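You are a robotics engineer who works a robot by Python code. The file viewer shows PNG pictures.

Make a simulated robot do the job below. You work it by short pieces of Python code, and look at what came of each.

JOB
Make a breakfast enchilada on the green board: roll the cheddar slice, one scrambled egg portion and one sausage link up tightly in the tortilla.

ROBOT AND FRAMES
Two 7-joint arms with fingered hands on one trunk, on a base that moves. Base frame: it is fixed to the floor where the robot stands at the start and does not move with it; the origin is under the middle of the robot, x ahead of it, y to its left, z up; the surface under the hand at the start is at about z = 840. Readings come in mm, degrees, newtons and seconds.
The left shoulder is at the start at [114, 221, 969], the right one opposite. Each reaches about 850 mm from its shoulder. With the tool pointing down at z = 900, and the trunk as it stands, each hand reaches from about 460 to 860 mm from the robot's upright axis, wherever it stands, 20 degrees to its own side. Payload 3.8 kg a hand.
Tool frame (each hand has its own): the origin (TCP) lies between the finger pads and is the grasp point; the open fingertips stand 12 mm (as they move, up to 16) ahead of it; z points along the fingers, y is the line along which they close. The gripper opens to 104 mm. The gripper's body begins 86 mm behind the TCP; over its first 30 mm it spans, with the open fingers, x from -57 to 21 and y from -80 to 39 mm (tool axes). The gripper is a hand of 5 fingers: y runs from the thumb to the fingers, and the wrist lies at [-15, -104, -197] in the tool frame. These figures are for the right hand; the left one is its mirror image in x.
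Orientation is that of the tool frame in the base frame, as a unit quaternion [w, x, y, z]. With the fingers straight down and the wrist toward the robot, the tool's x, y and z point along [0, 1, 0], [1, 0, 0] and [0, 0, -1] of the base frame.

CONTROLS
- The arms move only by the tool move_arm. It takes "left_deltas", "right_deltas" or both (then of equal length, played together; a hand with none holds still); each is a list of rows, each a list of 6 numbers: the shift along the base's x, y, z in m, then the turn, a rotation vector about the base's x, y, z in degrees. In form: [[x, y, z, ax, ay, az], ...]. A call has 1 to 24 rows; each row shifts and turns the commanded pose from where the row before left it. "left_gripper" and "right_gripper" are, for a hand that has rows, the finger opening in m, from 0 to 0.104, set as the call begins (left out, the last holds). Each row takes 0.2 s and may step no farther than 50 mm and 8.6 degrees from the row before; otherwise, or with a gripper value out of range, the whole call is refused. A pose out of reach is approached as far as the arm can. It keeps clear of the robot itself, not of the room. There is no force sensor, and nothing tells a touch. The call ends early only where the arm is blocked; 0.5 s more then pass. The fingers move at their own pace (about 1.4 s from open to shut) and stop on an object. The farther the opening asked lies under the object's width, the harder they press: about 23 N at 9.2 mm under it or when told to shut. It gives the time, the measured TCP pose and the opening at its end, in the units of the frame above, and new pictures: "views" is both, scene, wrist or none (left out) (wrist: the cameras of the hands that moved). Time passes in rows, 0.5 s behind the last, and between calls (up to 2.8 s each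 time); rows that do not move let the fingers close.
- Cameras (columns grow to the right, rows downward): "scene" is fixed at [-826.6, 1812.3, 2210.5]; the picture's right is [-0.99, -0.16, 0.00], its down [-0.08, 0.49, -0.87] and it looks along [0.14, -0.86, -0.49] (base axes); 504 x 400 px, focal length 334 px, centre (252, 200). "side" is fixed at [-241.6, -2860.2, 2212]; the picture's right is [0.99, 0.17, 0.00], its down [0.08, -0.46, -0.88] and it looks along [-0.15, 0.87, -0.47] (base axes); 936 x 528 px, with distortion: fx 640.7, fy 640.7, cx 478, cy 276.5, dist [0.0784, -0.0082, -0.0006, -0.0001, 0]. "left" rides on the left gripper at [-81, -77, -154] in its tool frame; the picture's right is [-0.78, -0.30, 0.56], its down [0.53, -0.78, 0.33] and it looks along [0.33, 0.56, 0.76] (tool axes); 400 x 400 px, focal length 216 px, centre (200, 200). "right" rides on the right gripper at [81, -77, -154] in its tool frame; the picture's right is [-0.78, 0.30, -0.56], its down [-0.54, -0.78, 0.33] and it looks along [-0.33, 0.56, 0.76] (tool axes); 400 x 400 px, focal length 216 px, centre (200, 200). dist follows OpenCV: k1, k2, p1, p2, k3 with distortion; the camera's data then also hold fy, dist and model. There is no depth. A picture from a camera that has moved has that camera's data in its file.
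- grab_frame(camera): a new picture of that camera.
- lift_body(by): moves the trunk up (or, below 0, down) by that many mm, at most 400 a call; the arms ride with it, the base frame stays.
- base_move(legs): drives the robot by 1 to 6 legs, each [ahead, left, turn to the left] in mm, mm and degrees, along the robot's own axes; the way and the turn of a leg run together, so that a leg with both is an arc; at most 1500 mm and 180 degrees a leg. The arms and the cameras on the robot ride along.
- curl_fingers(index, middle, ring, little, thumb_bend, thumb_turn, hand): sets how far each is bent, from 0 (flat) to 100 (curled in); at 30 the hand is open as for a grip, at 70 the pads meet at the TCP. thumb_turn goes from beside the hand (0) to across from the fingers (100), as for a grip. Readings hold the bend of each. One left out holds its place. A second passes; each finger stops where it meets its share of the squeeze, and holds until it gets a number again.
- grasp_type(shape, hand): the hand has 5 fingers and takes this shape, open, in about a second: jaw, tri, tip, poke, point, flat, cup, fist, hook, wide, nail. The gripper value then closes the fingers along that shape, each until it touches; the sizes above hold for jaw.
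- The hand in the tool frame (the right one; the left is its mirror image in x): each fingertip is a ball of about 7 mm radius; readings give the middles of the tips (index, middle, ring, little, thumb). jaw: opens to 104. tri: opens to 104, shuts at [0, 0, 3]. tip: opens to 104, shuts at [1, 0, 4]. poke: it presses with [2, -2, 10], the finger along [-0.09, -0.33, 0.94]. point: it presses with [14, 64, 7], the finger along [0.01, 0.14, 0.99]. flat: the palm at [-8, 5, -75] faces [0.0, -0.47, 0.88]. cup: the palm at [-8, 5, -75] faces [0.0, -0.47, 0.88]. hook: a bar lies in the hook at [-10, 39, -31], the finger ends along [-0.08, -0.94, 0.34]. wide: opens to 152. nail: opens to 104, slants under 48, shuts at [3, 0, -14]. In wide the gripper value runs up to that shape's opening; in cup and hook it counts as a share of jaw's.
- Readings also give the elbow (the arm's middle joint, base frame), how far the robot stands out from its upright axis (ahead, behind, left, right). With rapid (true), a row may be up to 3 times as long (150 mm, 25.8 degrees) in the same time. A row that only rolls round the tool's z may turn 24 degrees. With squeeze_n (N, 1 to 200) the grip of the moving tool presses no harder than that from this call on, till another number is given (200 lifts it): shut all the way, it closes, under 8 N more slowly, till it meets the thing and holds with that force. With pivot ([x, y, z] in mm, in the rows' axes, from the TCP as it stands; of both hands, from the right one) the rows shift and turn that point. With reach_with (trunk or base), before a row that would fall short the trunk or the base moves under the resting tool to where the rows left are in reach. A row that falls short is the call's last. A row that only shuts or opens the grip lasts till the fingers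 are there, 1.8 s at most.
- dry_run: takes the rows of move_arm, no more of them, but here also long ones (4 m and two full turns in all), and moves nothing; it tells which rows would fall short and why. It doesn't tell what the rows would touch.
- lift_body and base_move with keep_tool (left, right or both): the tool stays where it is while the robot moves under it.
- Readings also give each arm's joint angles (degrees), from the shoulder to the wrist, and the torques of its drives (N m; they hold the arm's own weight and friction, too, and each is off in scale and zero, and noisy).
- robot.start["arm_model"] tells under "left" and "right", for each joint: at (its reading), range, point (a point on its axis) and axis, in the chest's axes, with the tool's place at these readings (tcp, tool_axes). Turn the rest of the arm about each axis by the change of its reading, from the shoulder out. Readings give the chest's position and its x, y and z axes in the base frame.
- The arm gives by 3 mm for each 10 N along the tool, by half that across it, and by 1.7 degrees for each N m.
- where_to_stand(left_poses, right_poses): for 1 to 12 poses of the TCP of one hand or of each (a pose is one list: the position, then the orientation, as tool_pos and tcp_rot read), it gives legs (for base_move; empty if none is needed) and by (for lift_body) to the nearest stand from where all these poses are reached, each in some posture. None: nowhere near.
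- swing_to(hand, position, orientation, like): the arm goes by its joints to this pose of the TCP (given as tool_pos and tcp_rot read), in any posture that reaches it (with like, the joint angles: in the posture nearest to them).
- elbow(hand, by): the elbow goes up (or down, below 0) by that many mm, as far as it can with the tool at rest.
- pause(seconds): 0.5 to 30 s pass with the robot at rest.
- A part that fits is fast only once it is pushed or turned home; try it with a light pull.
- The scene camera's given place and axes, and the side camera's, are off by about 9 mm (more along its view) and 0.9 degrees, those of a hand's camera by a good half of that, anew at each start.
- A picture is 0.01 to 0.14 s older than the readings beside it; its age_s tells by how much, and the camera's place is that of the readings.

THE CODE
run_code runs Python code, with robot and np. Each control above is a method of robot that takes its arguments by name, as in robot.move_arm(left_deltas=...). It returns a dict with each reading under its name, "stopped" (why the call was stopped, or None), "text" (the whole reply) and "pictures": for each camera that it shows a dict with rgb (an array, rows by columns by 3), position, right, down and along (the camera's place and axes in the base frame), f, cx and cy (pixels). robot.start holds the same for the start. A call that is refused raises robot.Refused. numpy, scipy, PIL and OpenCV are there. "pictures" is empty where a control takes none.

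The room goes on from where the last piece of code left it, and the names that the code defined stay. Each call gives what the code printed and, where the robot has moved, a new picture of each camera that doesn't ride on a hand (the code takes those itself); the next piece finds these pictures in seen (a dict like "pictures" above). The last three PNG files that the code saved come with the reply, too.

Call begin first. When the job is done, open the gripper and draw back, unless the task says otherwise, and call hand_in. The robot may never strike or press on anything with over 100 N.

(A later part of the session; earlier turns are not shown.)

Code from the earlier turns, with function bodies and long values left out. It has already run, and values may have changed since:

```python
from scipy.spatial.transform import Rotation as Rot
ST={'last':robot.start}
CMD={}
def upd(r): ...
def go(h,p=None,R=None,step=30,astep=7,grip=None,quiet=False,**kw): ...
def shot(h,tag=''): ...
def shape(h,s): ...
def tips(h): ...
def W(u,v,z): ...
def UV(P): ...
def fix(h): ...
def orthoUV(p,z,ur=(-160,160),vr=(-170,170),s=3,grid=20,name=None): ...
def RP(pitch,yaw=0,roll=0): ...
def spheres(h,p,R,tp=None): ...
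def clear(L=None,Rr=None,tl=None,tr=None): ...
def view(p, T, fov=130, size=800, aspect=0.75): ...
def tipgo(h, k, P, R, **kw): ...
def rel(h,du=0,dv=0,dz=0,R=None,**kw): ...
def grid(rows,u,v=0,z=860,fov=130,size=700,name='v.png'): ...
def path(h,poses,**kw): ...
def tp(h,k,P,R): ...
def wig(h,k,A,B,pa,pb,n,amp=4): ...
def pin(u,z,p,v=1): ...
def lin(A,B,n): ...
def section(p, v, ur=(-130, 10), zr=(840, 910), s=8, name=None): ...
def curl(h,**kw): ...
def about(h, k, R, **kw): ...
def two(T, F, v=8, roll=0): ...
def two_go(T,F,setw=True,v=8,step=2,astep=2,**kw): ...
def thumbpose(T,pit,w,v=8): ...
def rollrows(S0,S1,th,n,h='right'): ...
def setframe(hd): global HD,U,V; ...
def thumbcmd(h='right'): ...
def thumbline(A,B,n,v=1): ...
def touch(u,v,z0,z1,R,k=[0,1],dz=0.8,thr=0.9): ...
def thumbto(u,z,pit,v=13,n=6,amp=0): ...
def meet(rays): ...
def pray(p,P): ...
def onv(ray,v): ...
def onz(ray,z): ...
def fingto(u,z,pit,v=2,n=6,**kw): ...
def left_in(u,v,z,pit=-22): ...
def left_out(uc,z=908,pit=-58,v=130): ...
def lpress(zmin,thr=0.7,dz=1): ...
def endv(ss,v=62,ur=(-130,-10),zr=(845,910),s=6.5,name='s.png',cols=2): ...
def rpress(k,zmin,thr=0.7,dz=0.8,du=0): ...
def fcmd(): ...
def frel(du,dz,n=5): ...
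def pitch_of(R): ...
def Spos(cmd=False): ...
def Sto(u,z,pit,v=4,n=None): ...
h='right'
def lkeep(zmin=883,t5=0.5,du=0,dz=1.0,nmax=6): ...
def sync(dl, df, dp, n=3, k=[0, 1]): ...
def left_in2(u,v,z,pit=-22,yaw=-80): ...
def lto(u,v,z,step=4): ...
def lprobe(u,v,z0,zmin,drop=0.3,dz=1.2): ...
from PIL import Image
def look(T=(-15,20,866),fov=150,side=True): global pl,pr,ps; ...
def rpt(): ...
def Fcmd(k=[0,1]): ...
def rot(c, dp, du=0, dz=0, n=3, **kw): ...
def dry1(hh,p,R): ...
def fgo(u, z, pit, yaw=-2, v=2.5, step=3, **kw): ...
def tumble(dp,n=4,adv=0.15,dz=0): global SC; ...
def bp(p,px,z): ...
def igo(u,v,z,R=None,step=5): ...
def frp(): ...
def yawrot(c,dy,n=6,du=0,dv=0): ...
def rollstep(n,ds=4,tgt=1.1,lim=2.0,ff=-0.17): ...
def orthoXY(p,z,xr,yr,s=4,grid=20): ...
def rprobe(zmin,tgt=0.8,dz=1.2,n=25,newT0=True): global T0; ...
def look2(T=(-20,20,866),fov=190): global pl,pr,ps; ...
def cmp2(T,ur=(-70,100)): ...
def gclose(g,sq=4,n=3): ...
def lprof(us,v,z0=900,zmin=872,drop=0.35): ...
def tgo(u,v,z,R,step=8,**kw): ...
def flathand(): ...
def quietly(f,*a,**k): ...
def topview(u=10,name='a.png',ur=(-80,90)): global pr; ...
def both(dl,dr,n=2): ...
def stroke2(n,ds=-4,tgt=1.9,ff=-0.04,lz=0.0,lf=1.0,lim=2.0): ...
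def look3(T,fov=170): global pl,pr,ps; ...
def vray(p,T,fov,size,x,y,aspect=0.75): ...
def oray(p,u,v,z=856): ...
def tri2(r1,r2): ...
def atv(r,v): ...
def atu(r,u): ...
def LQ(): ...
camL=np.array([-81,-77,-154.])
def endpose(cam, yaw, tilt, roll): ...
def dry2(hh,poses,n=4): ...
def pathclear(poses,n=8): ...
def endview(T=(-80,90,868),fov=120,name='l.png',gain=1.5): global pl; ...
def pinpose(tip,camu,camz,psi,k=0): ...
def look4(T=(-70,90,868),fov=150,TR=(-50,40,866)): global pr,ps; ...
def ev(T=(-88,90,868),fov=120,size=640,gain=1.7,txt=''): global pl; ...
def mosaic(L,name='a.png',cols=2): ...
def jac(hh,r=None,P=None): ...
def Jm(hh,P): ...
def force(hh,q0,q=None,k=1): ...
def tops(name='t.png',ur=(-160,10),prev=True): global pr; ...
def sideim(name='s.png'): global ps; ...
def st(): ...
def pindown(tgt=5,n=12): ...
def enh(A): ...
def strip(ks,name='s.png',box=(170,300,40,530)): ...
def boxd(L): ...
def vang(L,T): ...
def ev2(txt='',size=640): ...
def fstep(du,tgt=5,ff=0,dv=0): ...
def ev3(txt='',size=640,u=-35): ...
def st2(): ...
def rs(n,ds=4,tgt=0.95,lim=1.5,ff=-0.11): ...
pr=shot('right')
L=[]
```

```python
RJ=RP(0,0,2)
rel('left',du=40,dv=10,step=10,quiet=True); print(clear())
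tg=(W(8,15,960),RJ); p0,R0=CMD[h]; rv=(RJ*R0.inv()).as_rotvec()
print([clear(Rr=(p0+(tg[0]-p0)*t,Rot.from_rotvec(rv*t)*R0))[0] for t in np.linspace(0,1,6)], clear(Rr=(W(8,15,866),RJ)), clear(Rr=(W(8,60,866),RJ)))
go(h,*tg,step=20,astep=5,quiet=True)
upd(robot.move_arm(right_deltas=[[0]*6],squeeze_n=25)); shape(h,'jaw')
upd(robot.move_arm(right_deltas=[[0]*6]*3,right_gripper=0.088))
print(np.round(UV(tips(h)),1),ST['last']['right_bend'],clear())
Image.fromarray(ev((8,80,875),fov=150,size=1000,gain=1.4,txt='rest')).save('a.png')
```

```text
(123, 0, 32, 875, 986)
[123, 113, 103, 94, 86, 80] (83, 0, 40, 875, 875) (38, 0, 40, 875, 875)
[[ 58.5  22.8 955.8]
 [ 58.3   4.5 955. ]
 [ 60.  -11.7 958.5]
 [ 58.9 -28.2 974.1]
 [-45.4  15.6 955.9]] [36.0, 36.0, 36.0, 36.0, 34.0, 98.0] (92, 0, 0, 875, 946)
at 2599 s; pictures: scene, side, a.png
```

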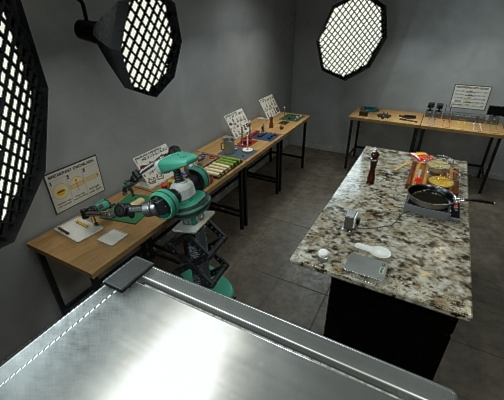

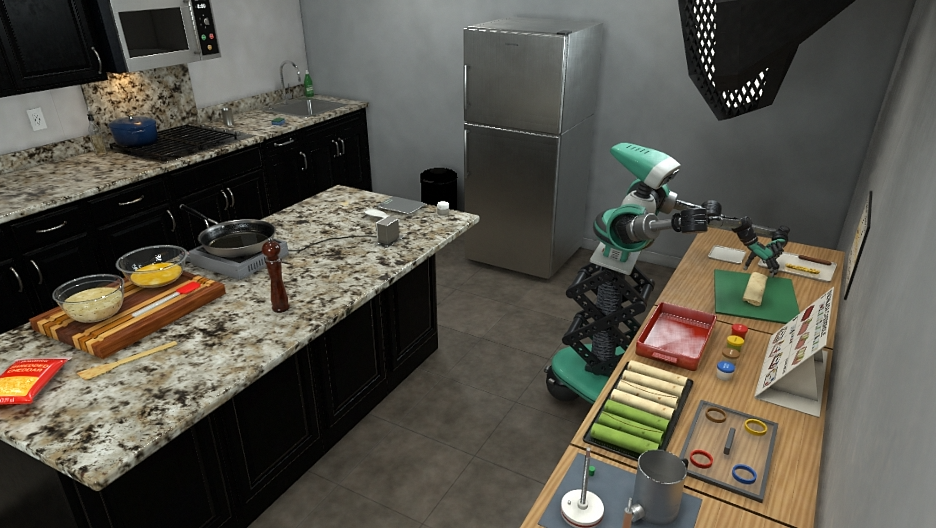

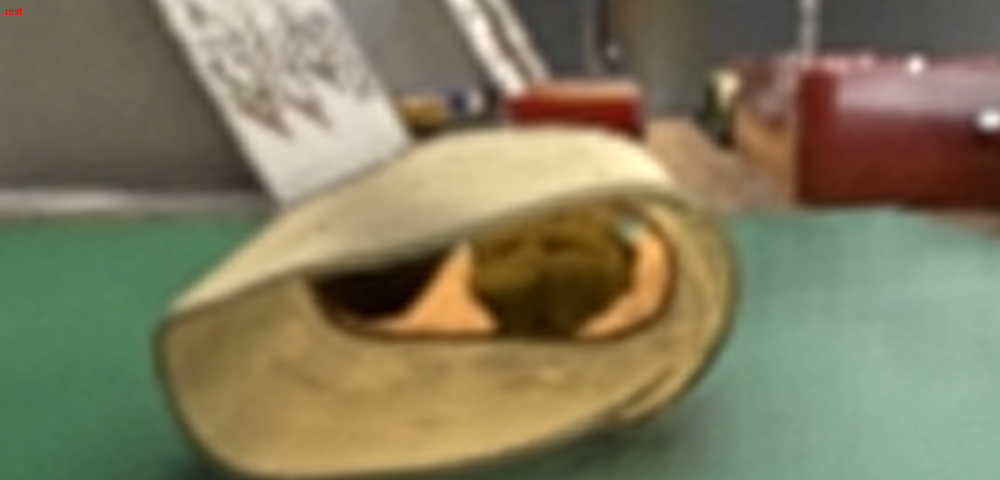

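```python
tgo(10,17,900,RJ,step=12); tgo(10,17,871,RJ,step=5); print(np.round(UV(tips(h)),1))
def ev4(txt='',size=640): return ev((8,80,878),fov=150,size=size,gain=1.4,txt=txt)
L=[ev4('open')]
for g in (72,64,58):
    gclose(g,sq=6,n=4); L.append(ev4(str(g)))
mosaic(L); tops(ur=(-70,90),prev=False)
```

```text
[[ 59.9  21.4 866.4]
 [ 59.7   3.1 865.7]
 [ 61.4 -13.  869.2]
 [ 60.3 -29.5 884.8]
 [-43.8  13.7 865.6]]
72 73.6 [[50.3, 19.2, 864.7], [50.8, 2.2, 865.0], [51.3, -13.9, 868.3], [-35.6, 13.2, 865.1]] [42.0, 42.0, 42.0, 43.0, 42.0, 99.0]
64 63.9 [[45.8, 19.4, 865.6], [45.9, 3.0, 864.8], [43.0, -13.9, 867.4], [-31.8, 13.8, 866.5]] [46.0, 46.0, 49.0, 51.0, 45.0, 99.0]
58 60.1 [[45.0, 19.3, 865.7], [44.0, 2.7, 865.0], [42.9, -13.7, 867.4], [-32.1, 13.8, 866.4]] [47.0, 48.0, 49.0, 52.0, 47.0, 99.0]
at 2606 s; pictures: scene, side, a.png, t.png
```

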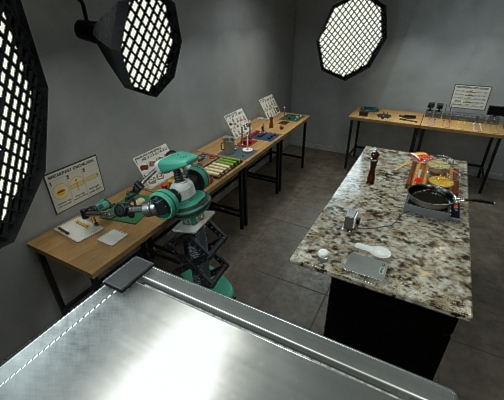

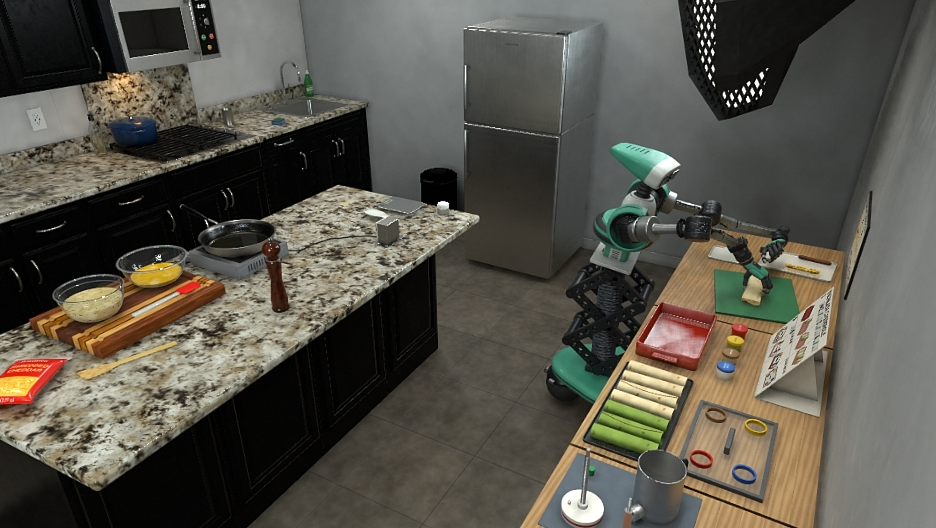

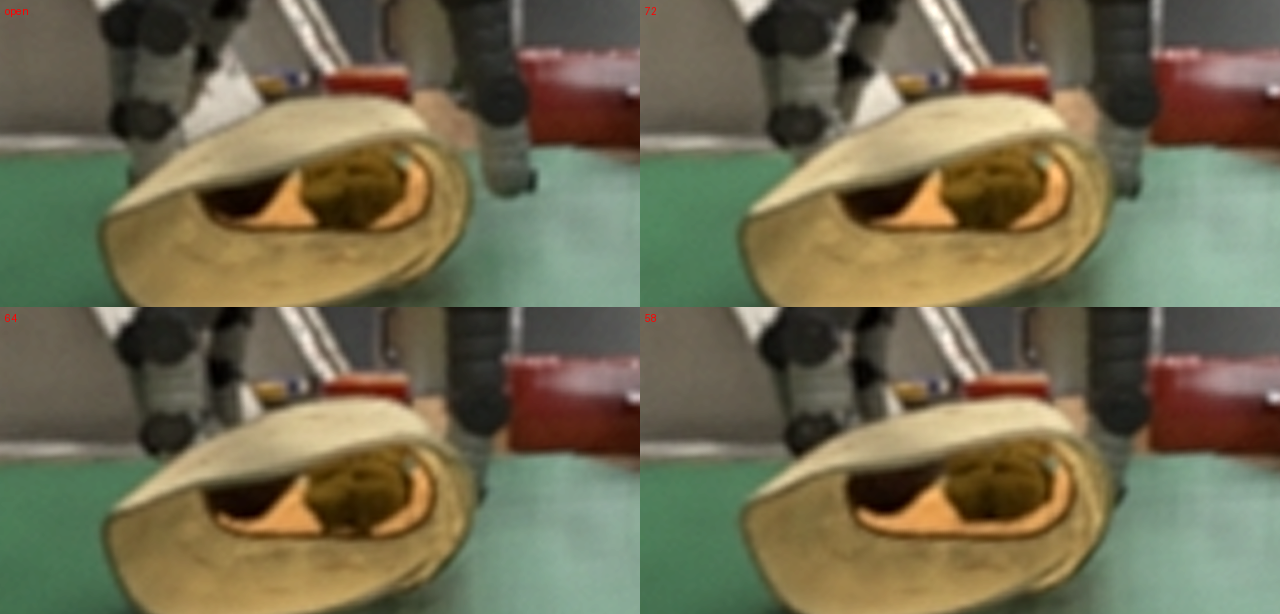

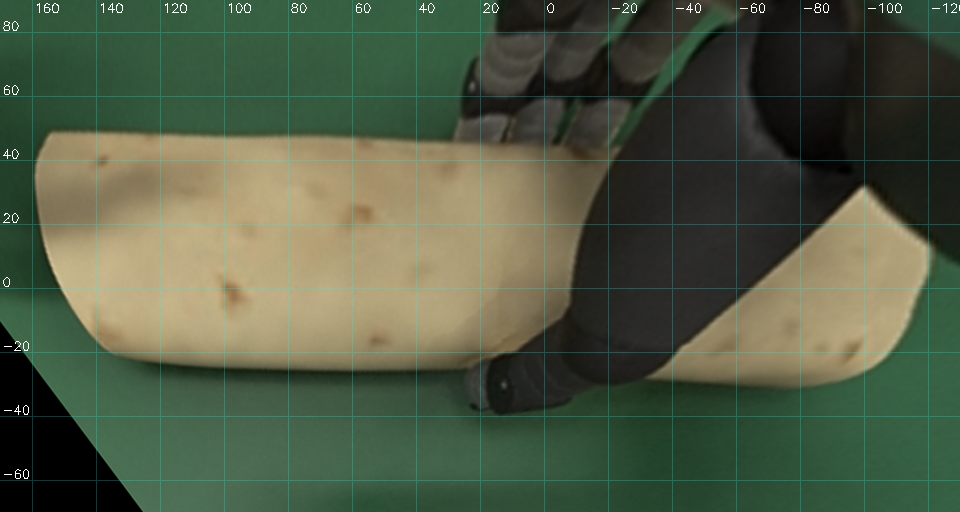

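```python
upd(robot.pause(seconds=12)); L=[ev4('held')]
for g in (66,74,88):
    gclose(g,sq=10,n=4)
    if g!=74: L.append(ev4(str(g)))
upd(robot.pause(seconds=3)); L.append(ev4('later'))
mosaic(L); tops(ur=(-70,90),prev=True)
```

```text
66 67.8 [[47.6, 19.0, 865.5], [48.5, 3.1, 866.3], [47.2, -15.1, 866.1], [-34.5, 12.3, 866.0]] [44.0, 44.0, 45.0, 45.0, 44.0, 99.0]
74 75.1 [[51.6, 19.4, 865.7], [52.3, 3.2, 864.7], [53.0, -14.9, 867.2], [-37.4, 13.1, 865.2]] [41.0, 41.0, 41.0, 44.0, 41.0, 99.0]
88 88.9 [[58.5, 20.3, 865.5], [59.2, 2.9, 865.2], [59.7, -14.2, 866.6], [-44.4, 13.2, 865.9]] [36.0, 36.0, 36.0, 38.0, 36.0, 98.0]
at 2625 s; pictures: scene, side, a.png, t.png
```

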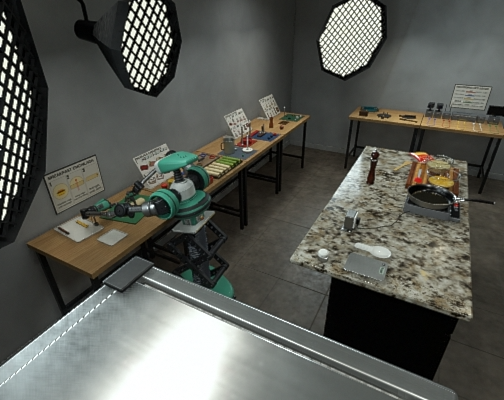

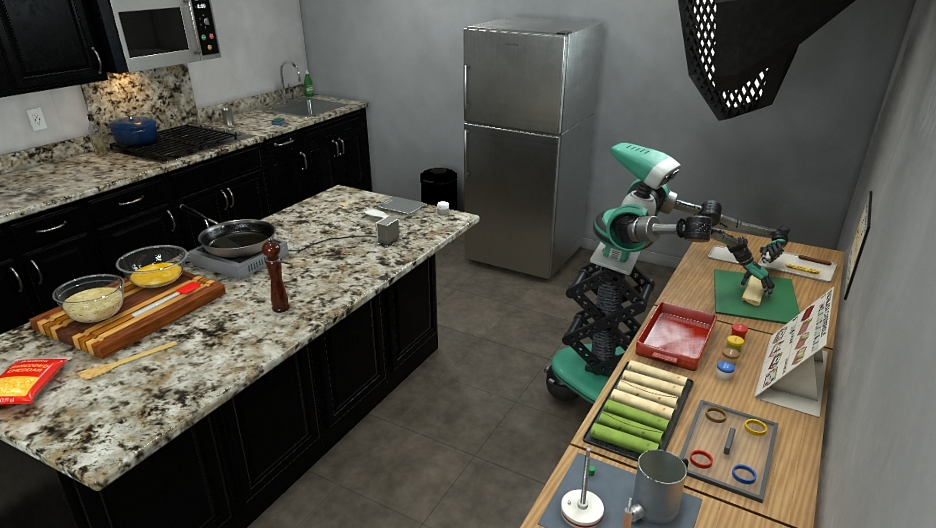

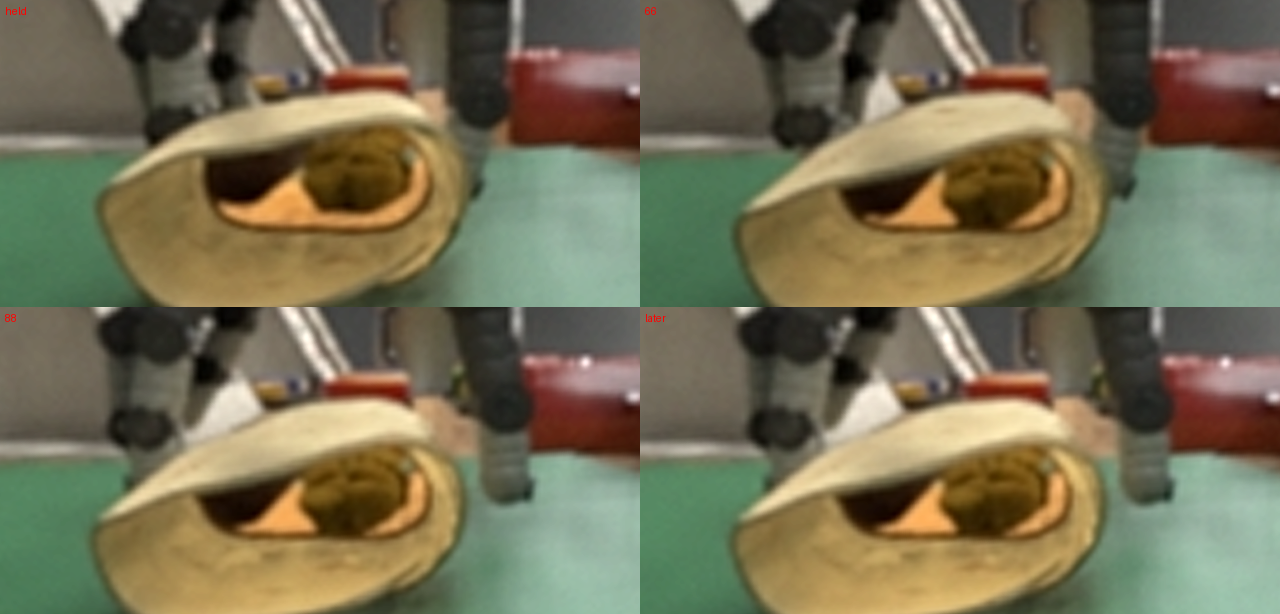

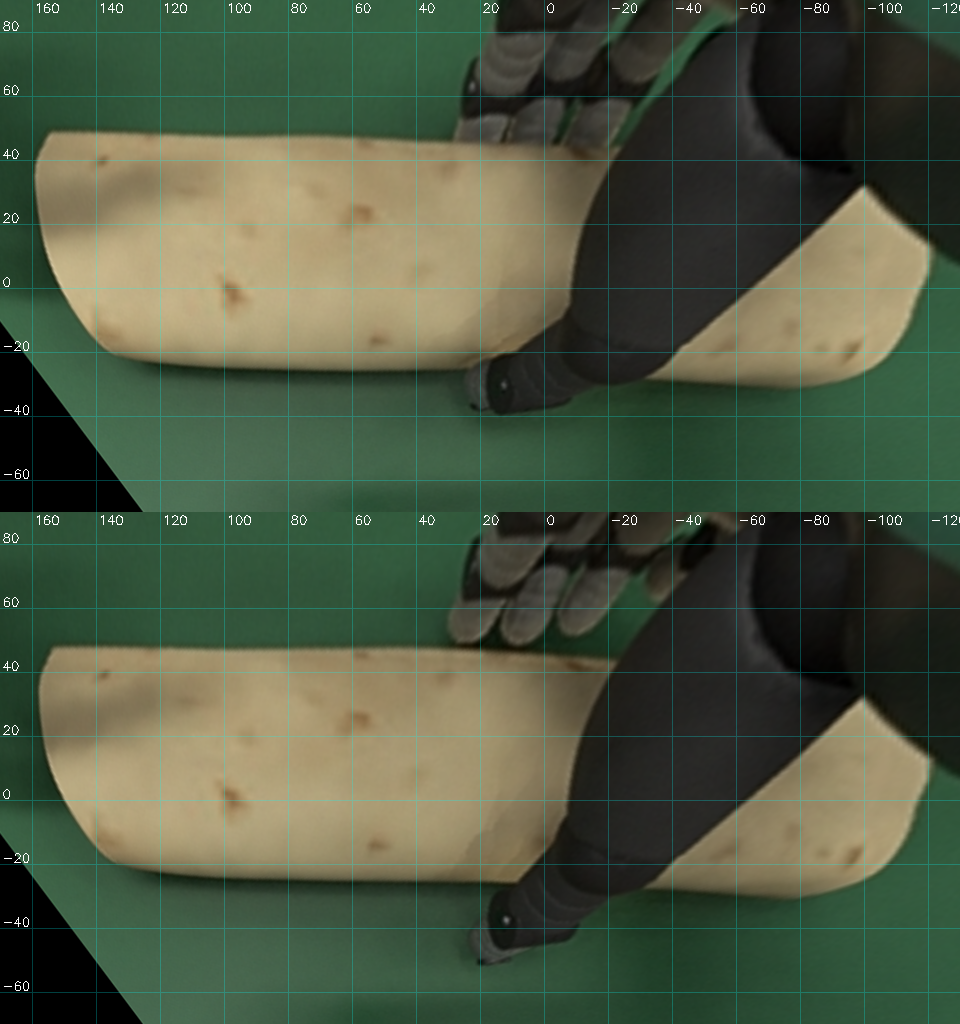

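```python
rel(h,dz=40,step=8,quiet=True); rel(h,dz=50,step=15,quiet=True)
upd(robot.move_arm(right_deltas=[[0]*6],squeeze_n=25))
topview(15,ur=(-60,100))
Image.fromarray(pr['rgb']).resize((800,800),Image.LANCZOS).save('b.png')
sc=robot.grab_frame(camera='scene')['pictures']['scene']
Image.fromarray(sc['rgb'][150:260,30:190]).resize((960,660),Image.LANCZOS).save('c.png')
```

```text
at 2632 s; pictures: scene, side, a.png, b.png, c.png
```

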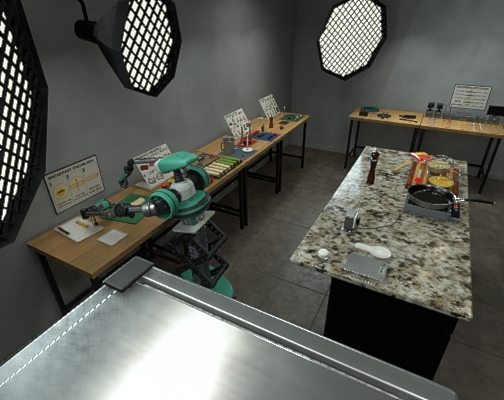

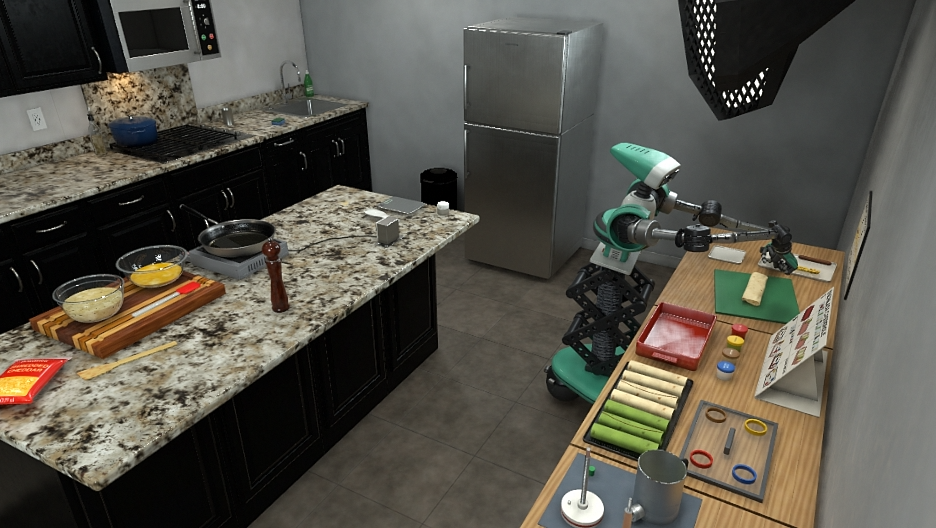

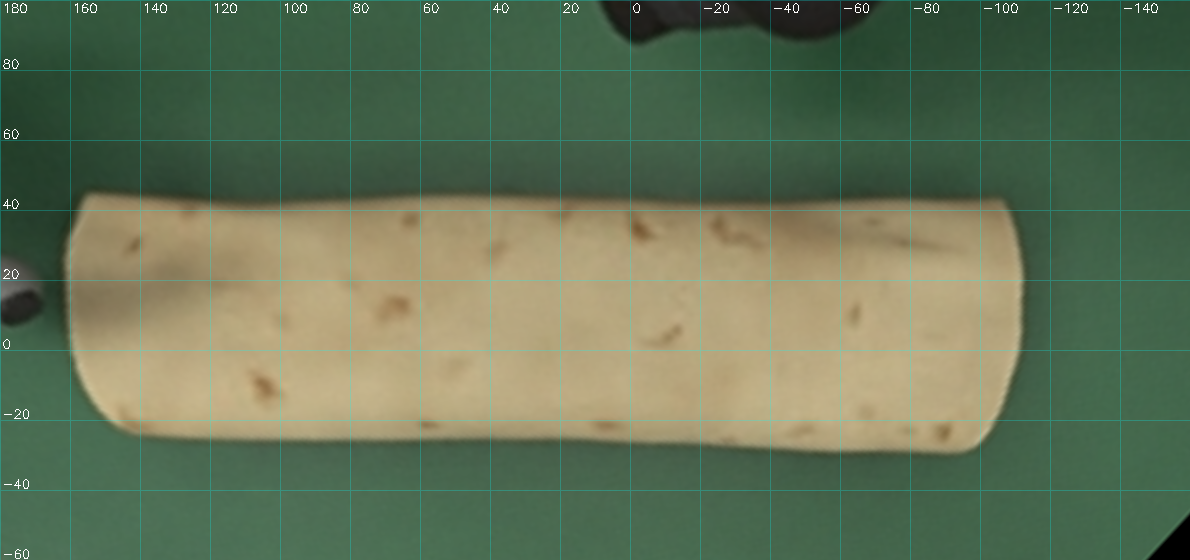

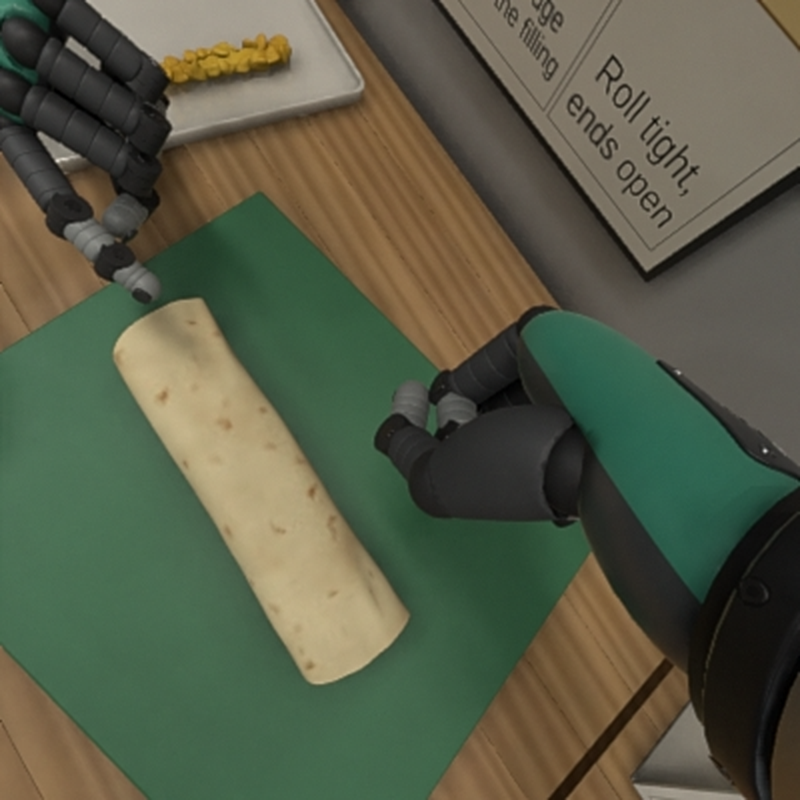

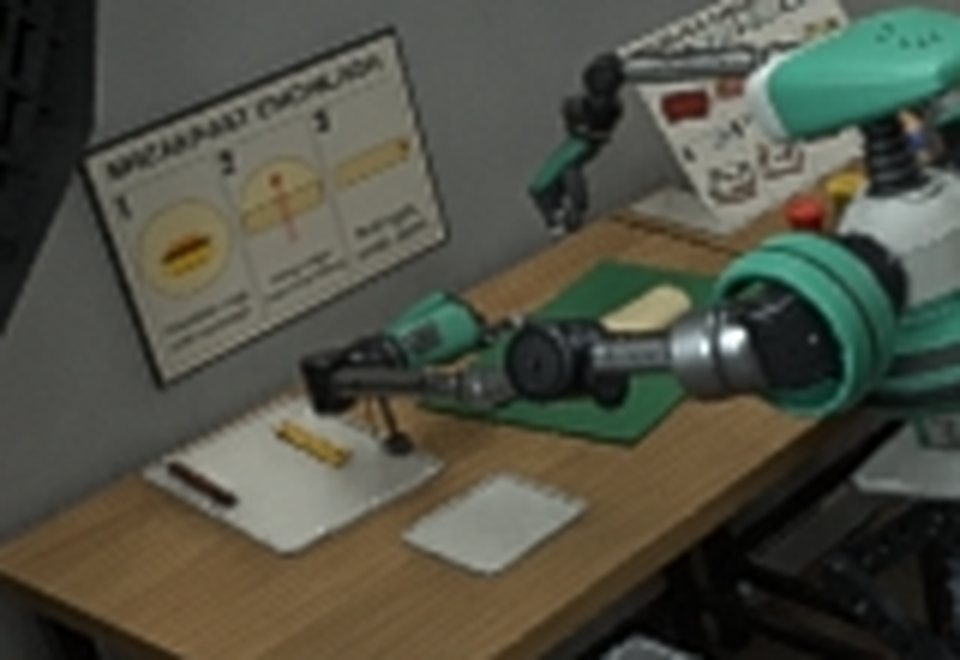

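```python
rel(h,du=-20,dv=-60,dz=20,step=15,quiet=True); print(clear())
LV2=pinpose((35,150,965),95,912,0)
print(np.round(UV(np.array([LV2[0]+LV2[1].apply(camL)]))[0]),clear(L=LV2),dry2('left',[LV2]))
a,ra=spheres('left',*LV2,None); P=UV(a); print('extent u',np.round((P[:,0]+ra).max()),'x',np.round((a[:,0]+ra).max()),'z',np.round((P[:,2]-ra).min()))
a,ra=spheres('left',*CMD['left'],None); print('now x',np.round((a[:,0]+ra).max()))
```

```text
(179, 0, 32, 875, 1007)
[ 95. 353. 912.] (193, 0, 32, 882, 1007) left hand would fall short: row 1, 2, 3, 4 (row 1: the arm is stretched; short by 5.0 mm and 6.0 degrees; the last pose is in reach with the trunk moved by -200.0 mm; with reach_with the robot looks for a place from which the rows are in reach) left fingertips
extent u 210.0 x 820.0 z 882.0
now x 728.0
at 2634 s; pictures: scene, side
```

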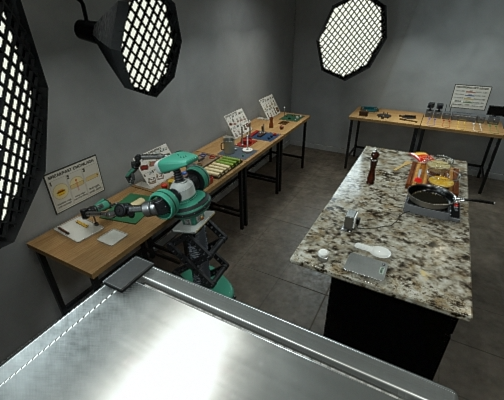

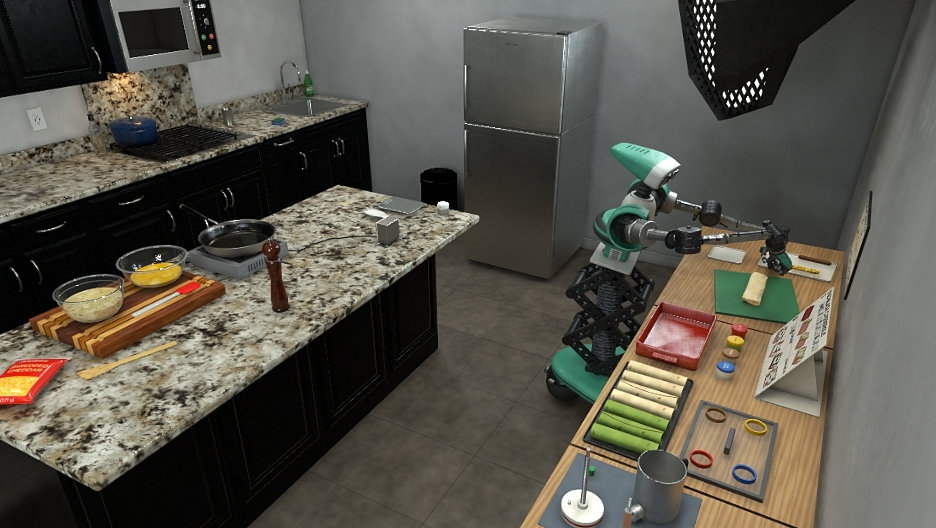

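```python
Image.fromarray(ev((8,80,872),fov=150,size=1000,gain=1.4,txt='final')).save('b.png')
rel('left',du=-30,dv=10,dz=90,step=15,quiet=True); print(clear())
tl=(CMD['left'][0]+np.array([-90,70,20.]),CMD['left'][1]); print(dry2('left',[tl]))
tr=(CMD[h][0]+np.array([-70,-30,20.]),CMD[h][1]); print(dry2(h,[tr]),clear(L=tl,Rr=tr))
```

```text
(186, 0, 32, 965, 1007)
every row is in reach left fingertips at the last pose, as now bent (base frame): [[440.0, -73.0, 1063.0], [499.0, -2.0, 1076.0], [509.0, 1.0, 1090.0], [515.0, 1.0, 1101.0], [459.0, -36.0, 1058.0]]
every row is in reach right fingertips at the last pose, as now bent (base frame): [[464.0, -405.0, 1077.0], [465.0, -421.0, 1073.0], [466.0, -437.0, 1075.0], [471.0, -449.0, 1076.0], [472.0, -379.0, 1040.0]] (285, 0, 32, 985, 1027)
at 2636 s; pictures: scene, side, b.png
```

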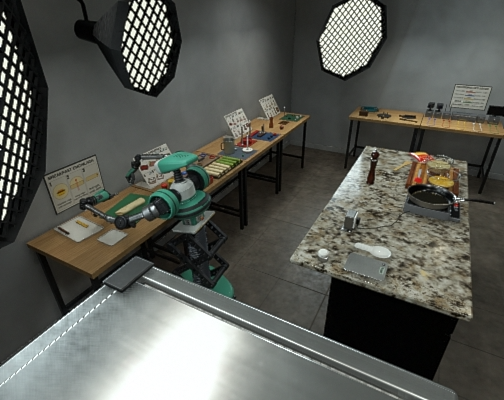

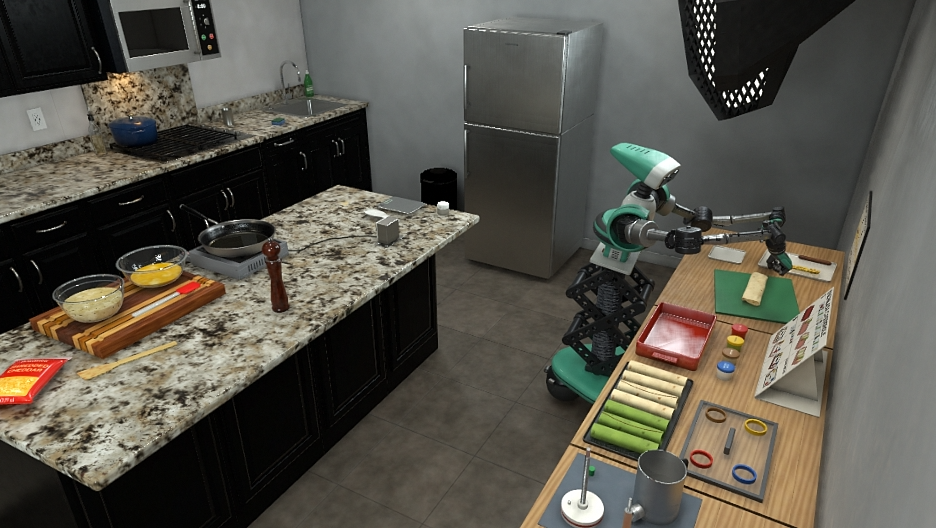

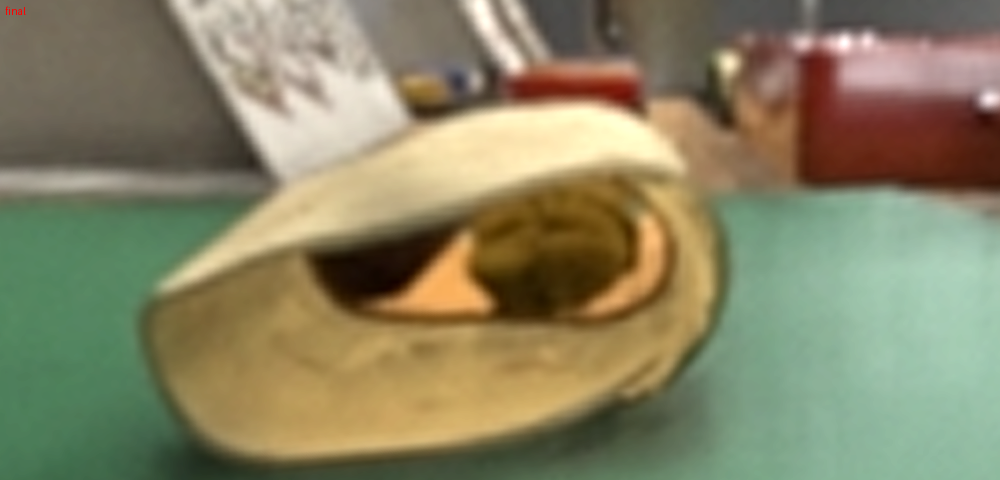

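```python
go('left',*tl,step=20,quiet=True); go(h,*tr,step=20,quiet=True)
shape('left','jaw'); shape(h,'jaw')
upd(robot.move_arm(left_deltas=[[0]*6]*3,right_deltas=[[0]*6]*3,left_gripper=0.104,right_gripper=0.104))
upd(robot.pause(seconds=15))
print(clear(),ST['last']['left_grip_width'],ST['last']['right_grip_width'],np.round(UV(tips('left'))[:,2].min()),np.round(UV(tips(h))[:,2].min()))
pr=shot('right'); orthoUV(pr,866,ur=(-60,100),vr=(-160,180),s=3.5,name='a.png')
Image.fromarray(pr['rgb']).resize((800,800),Image.LANCZOS).save('b.png')
ps=robot.grab_frame(camera='side')['pictures']['side']
A=np.array(Image.fromarray(robot.start['pictures']['side']['rgb'][225:345,680:860]).resize((900,600),Image.LANCZOS)); B=np.array(Image.fromarray(ps['rgb'][225:345,680:860]).resize((900,600),Image.LANCZOS))
Image.fromarray(np.vstack([A,B])).save('c.png')
```

```text
(284, 16, 56, 985, 987) 95.1 103.9 1019.0 998.0
at 2658 s; pictures: scene, side, a.png, b.png, c.png
```

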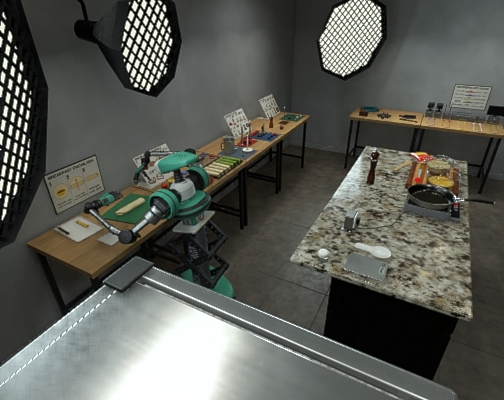

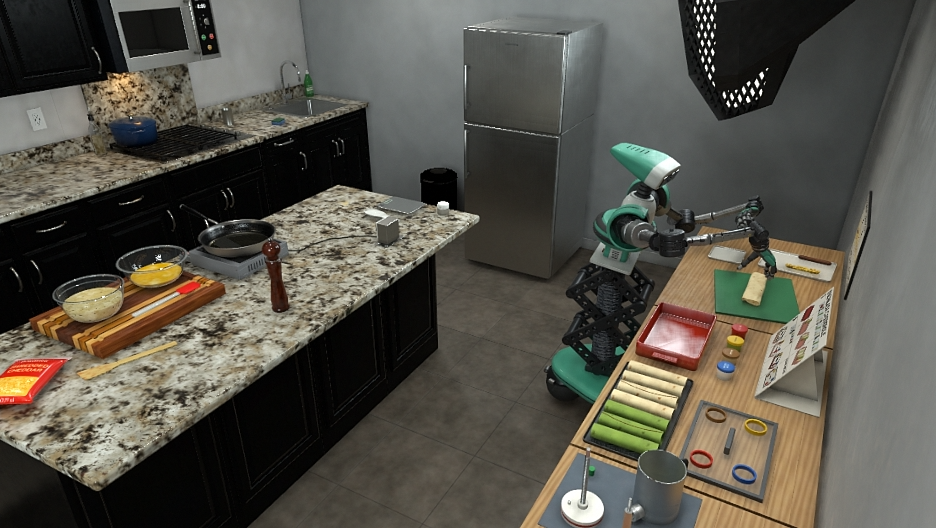

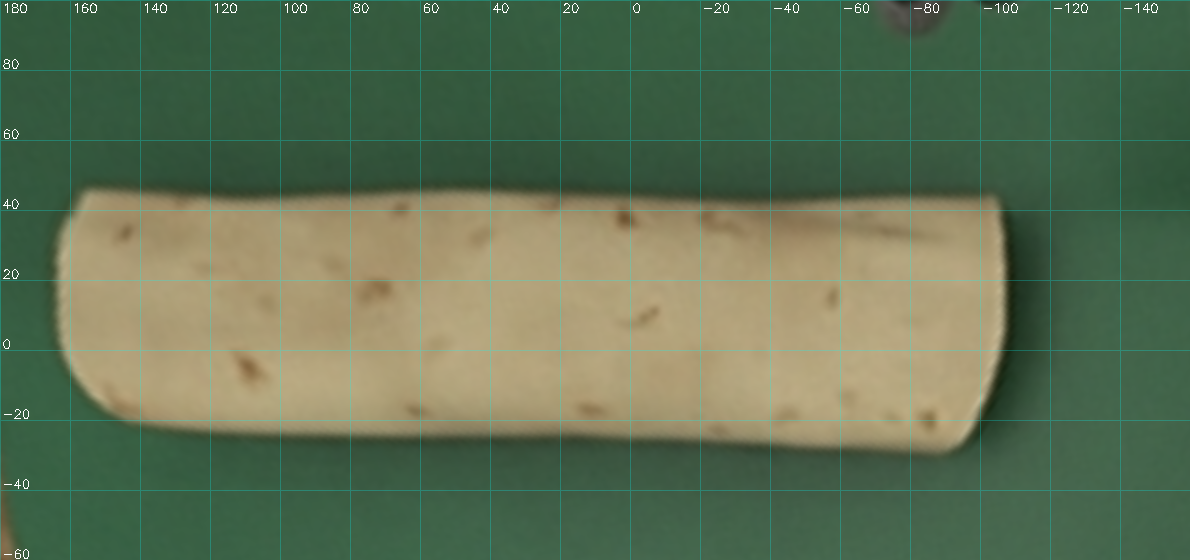

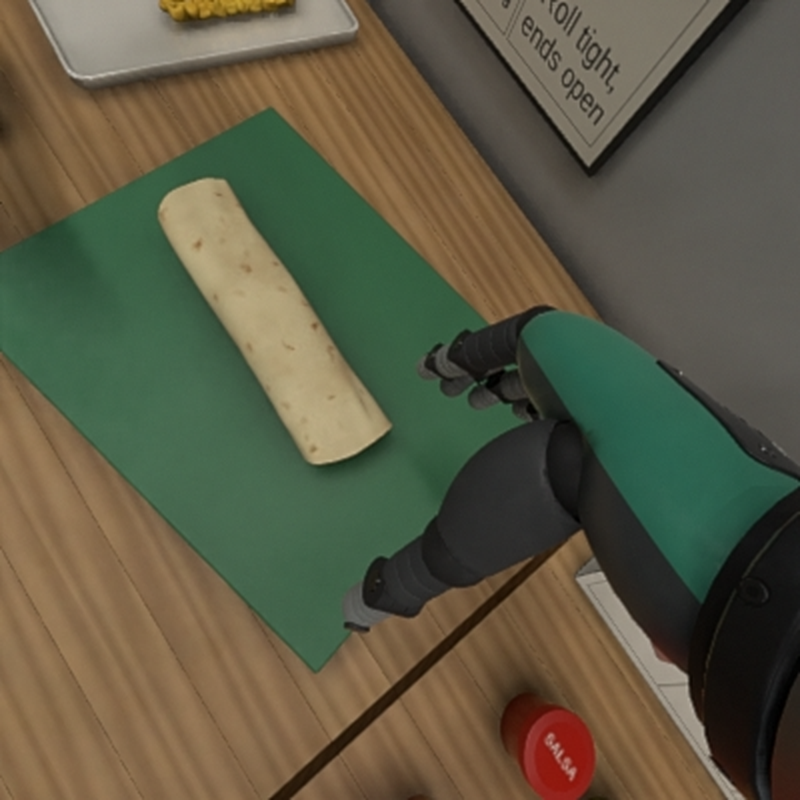

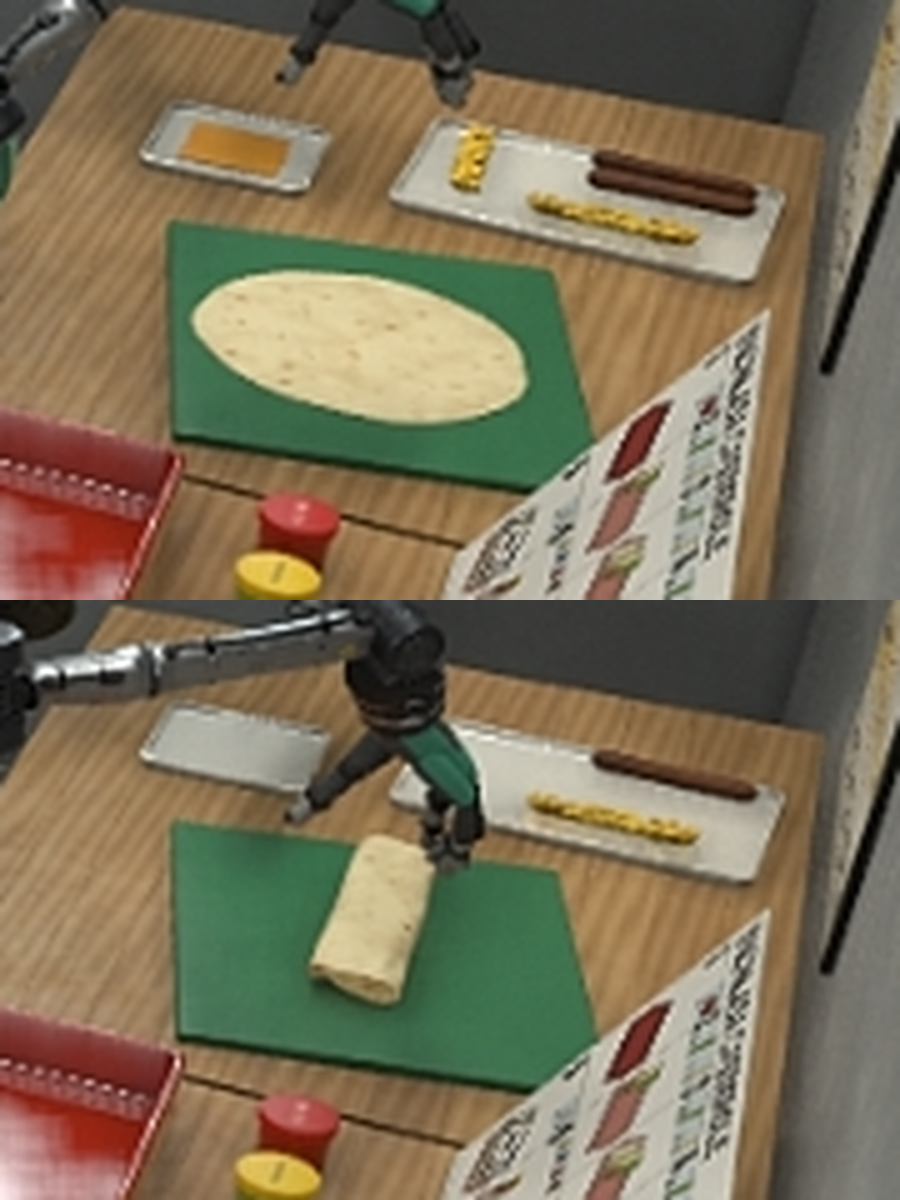

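Request:
hand_in()

```text
Handed in.
```

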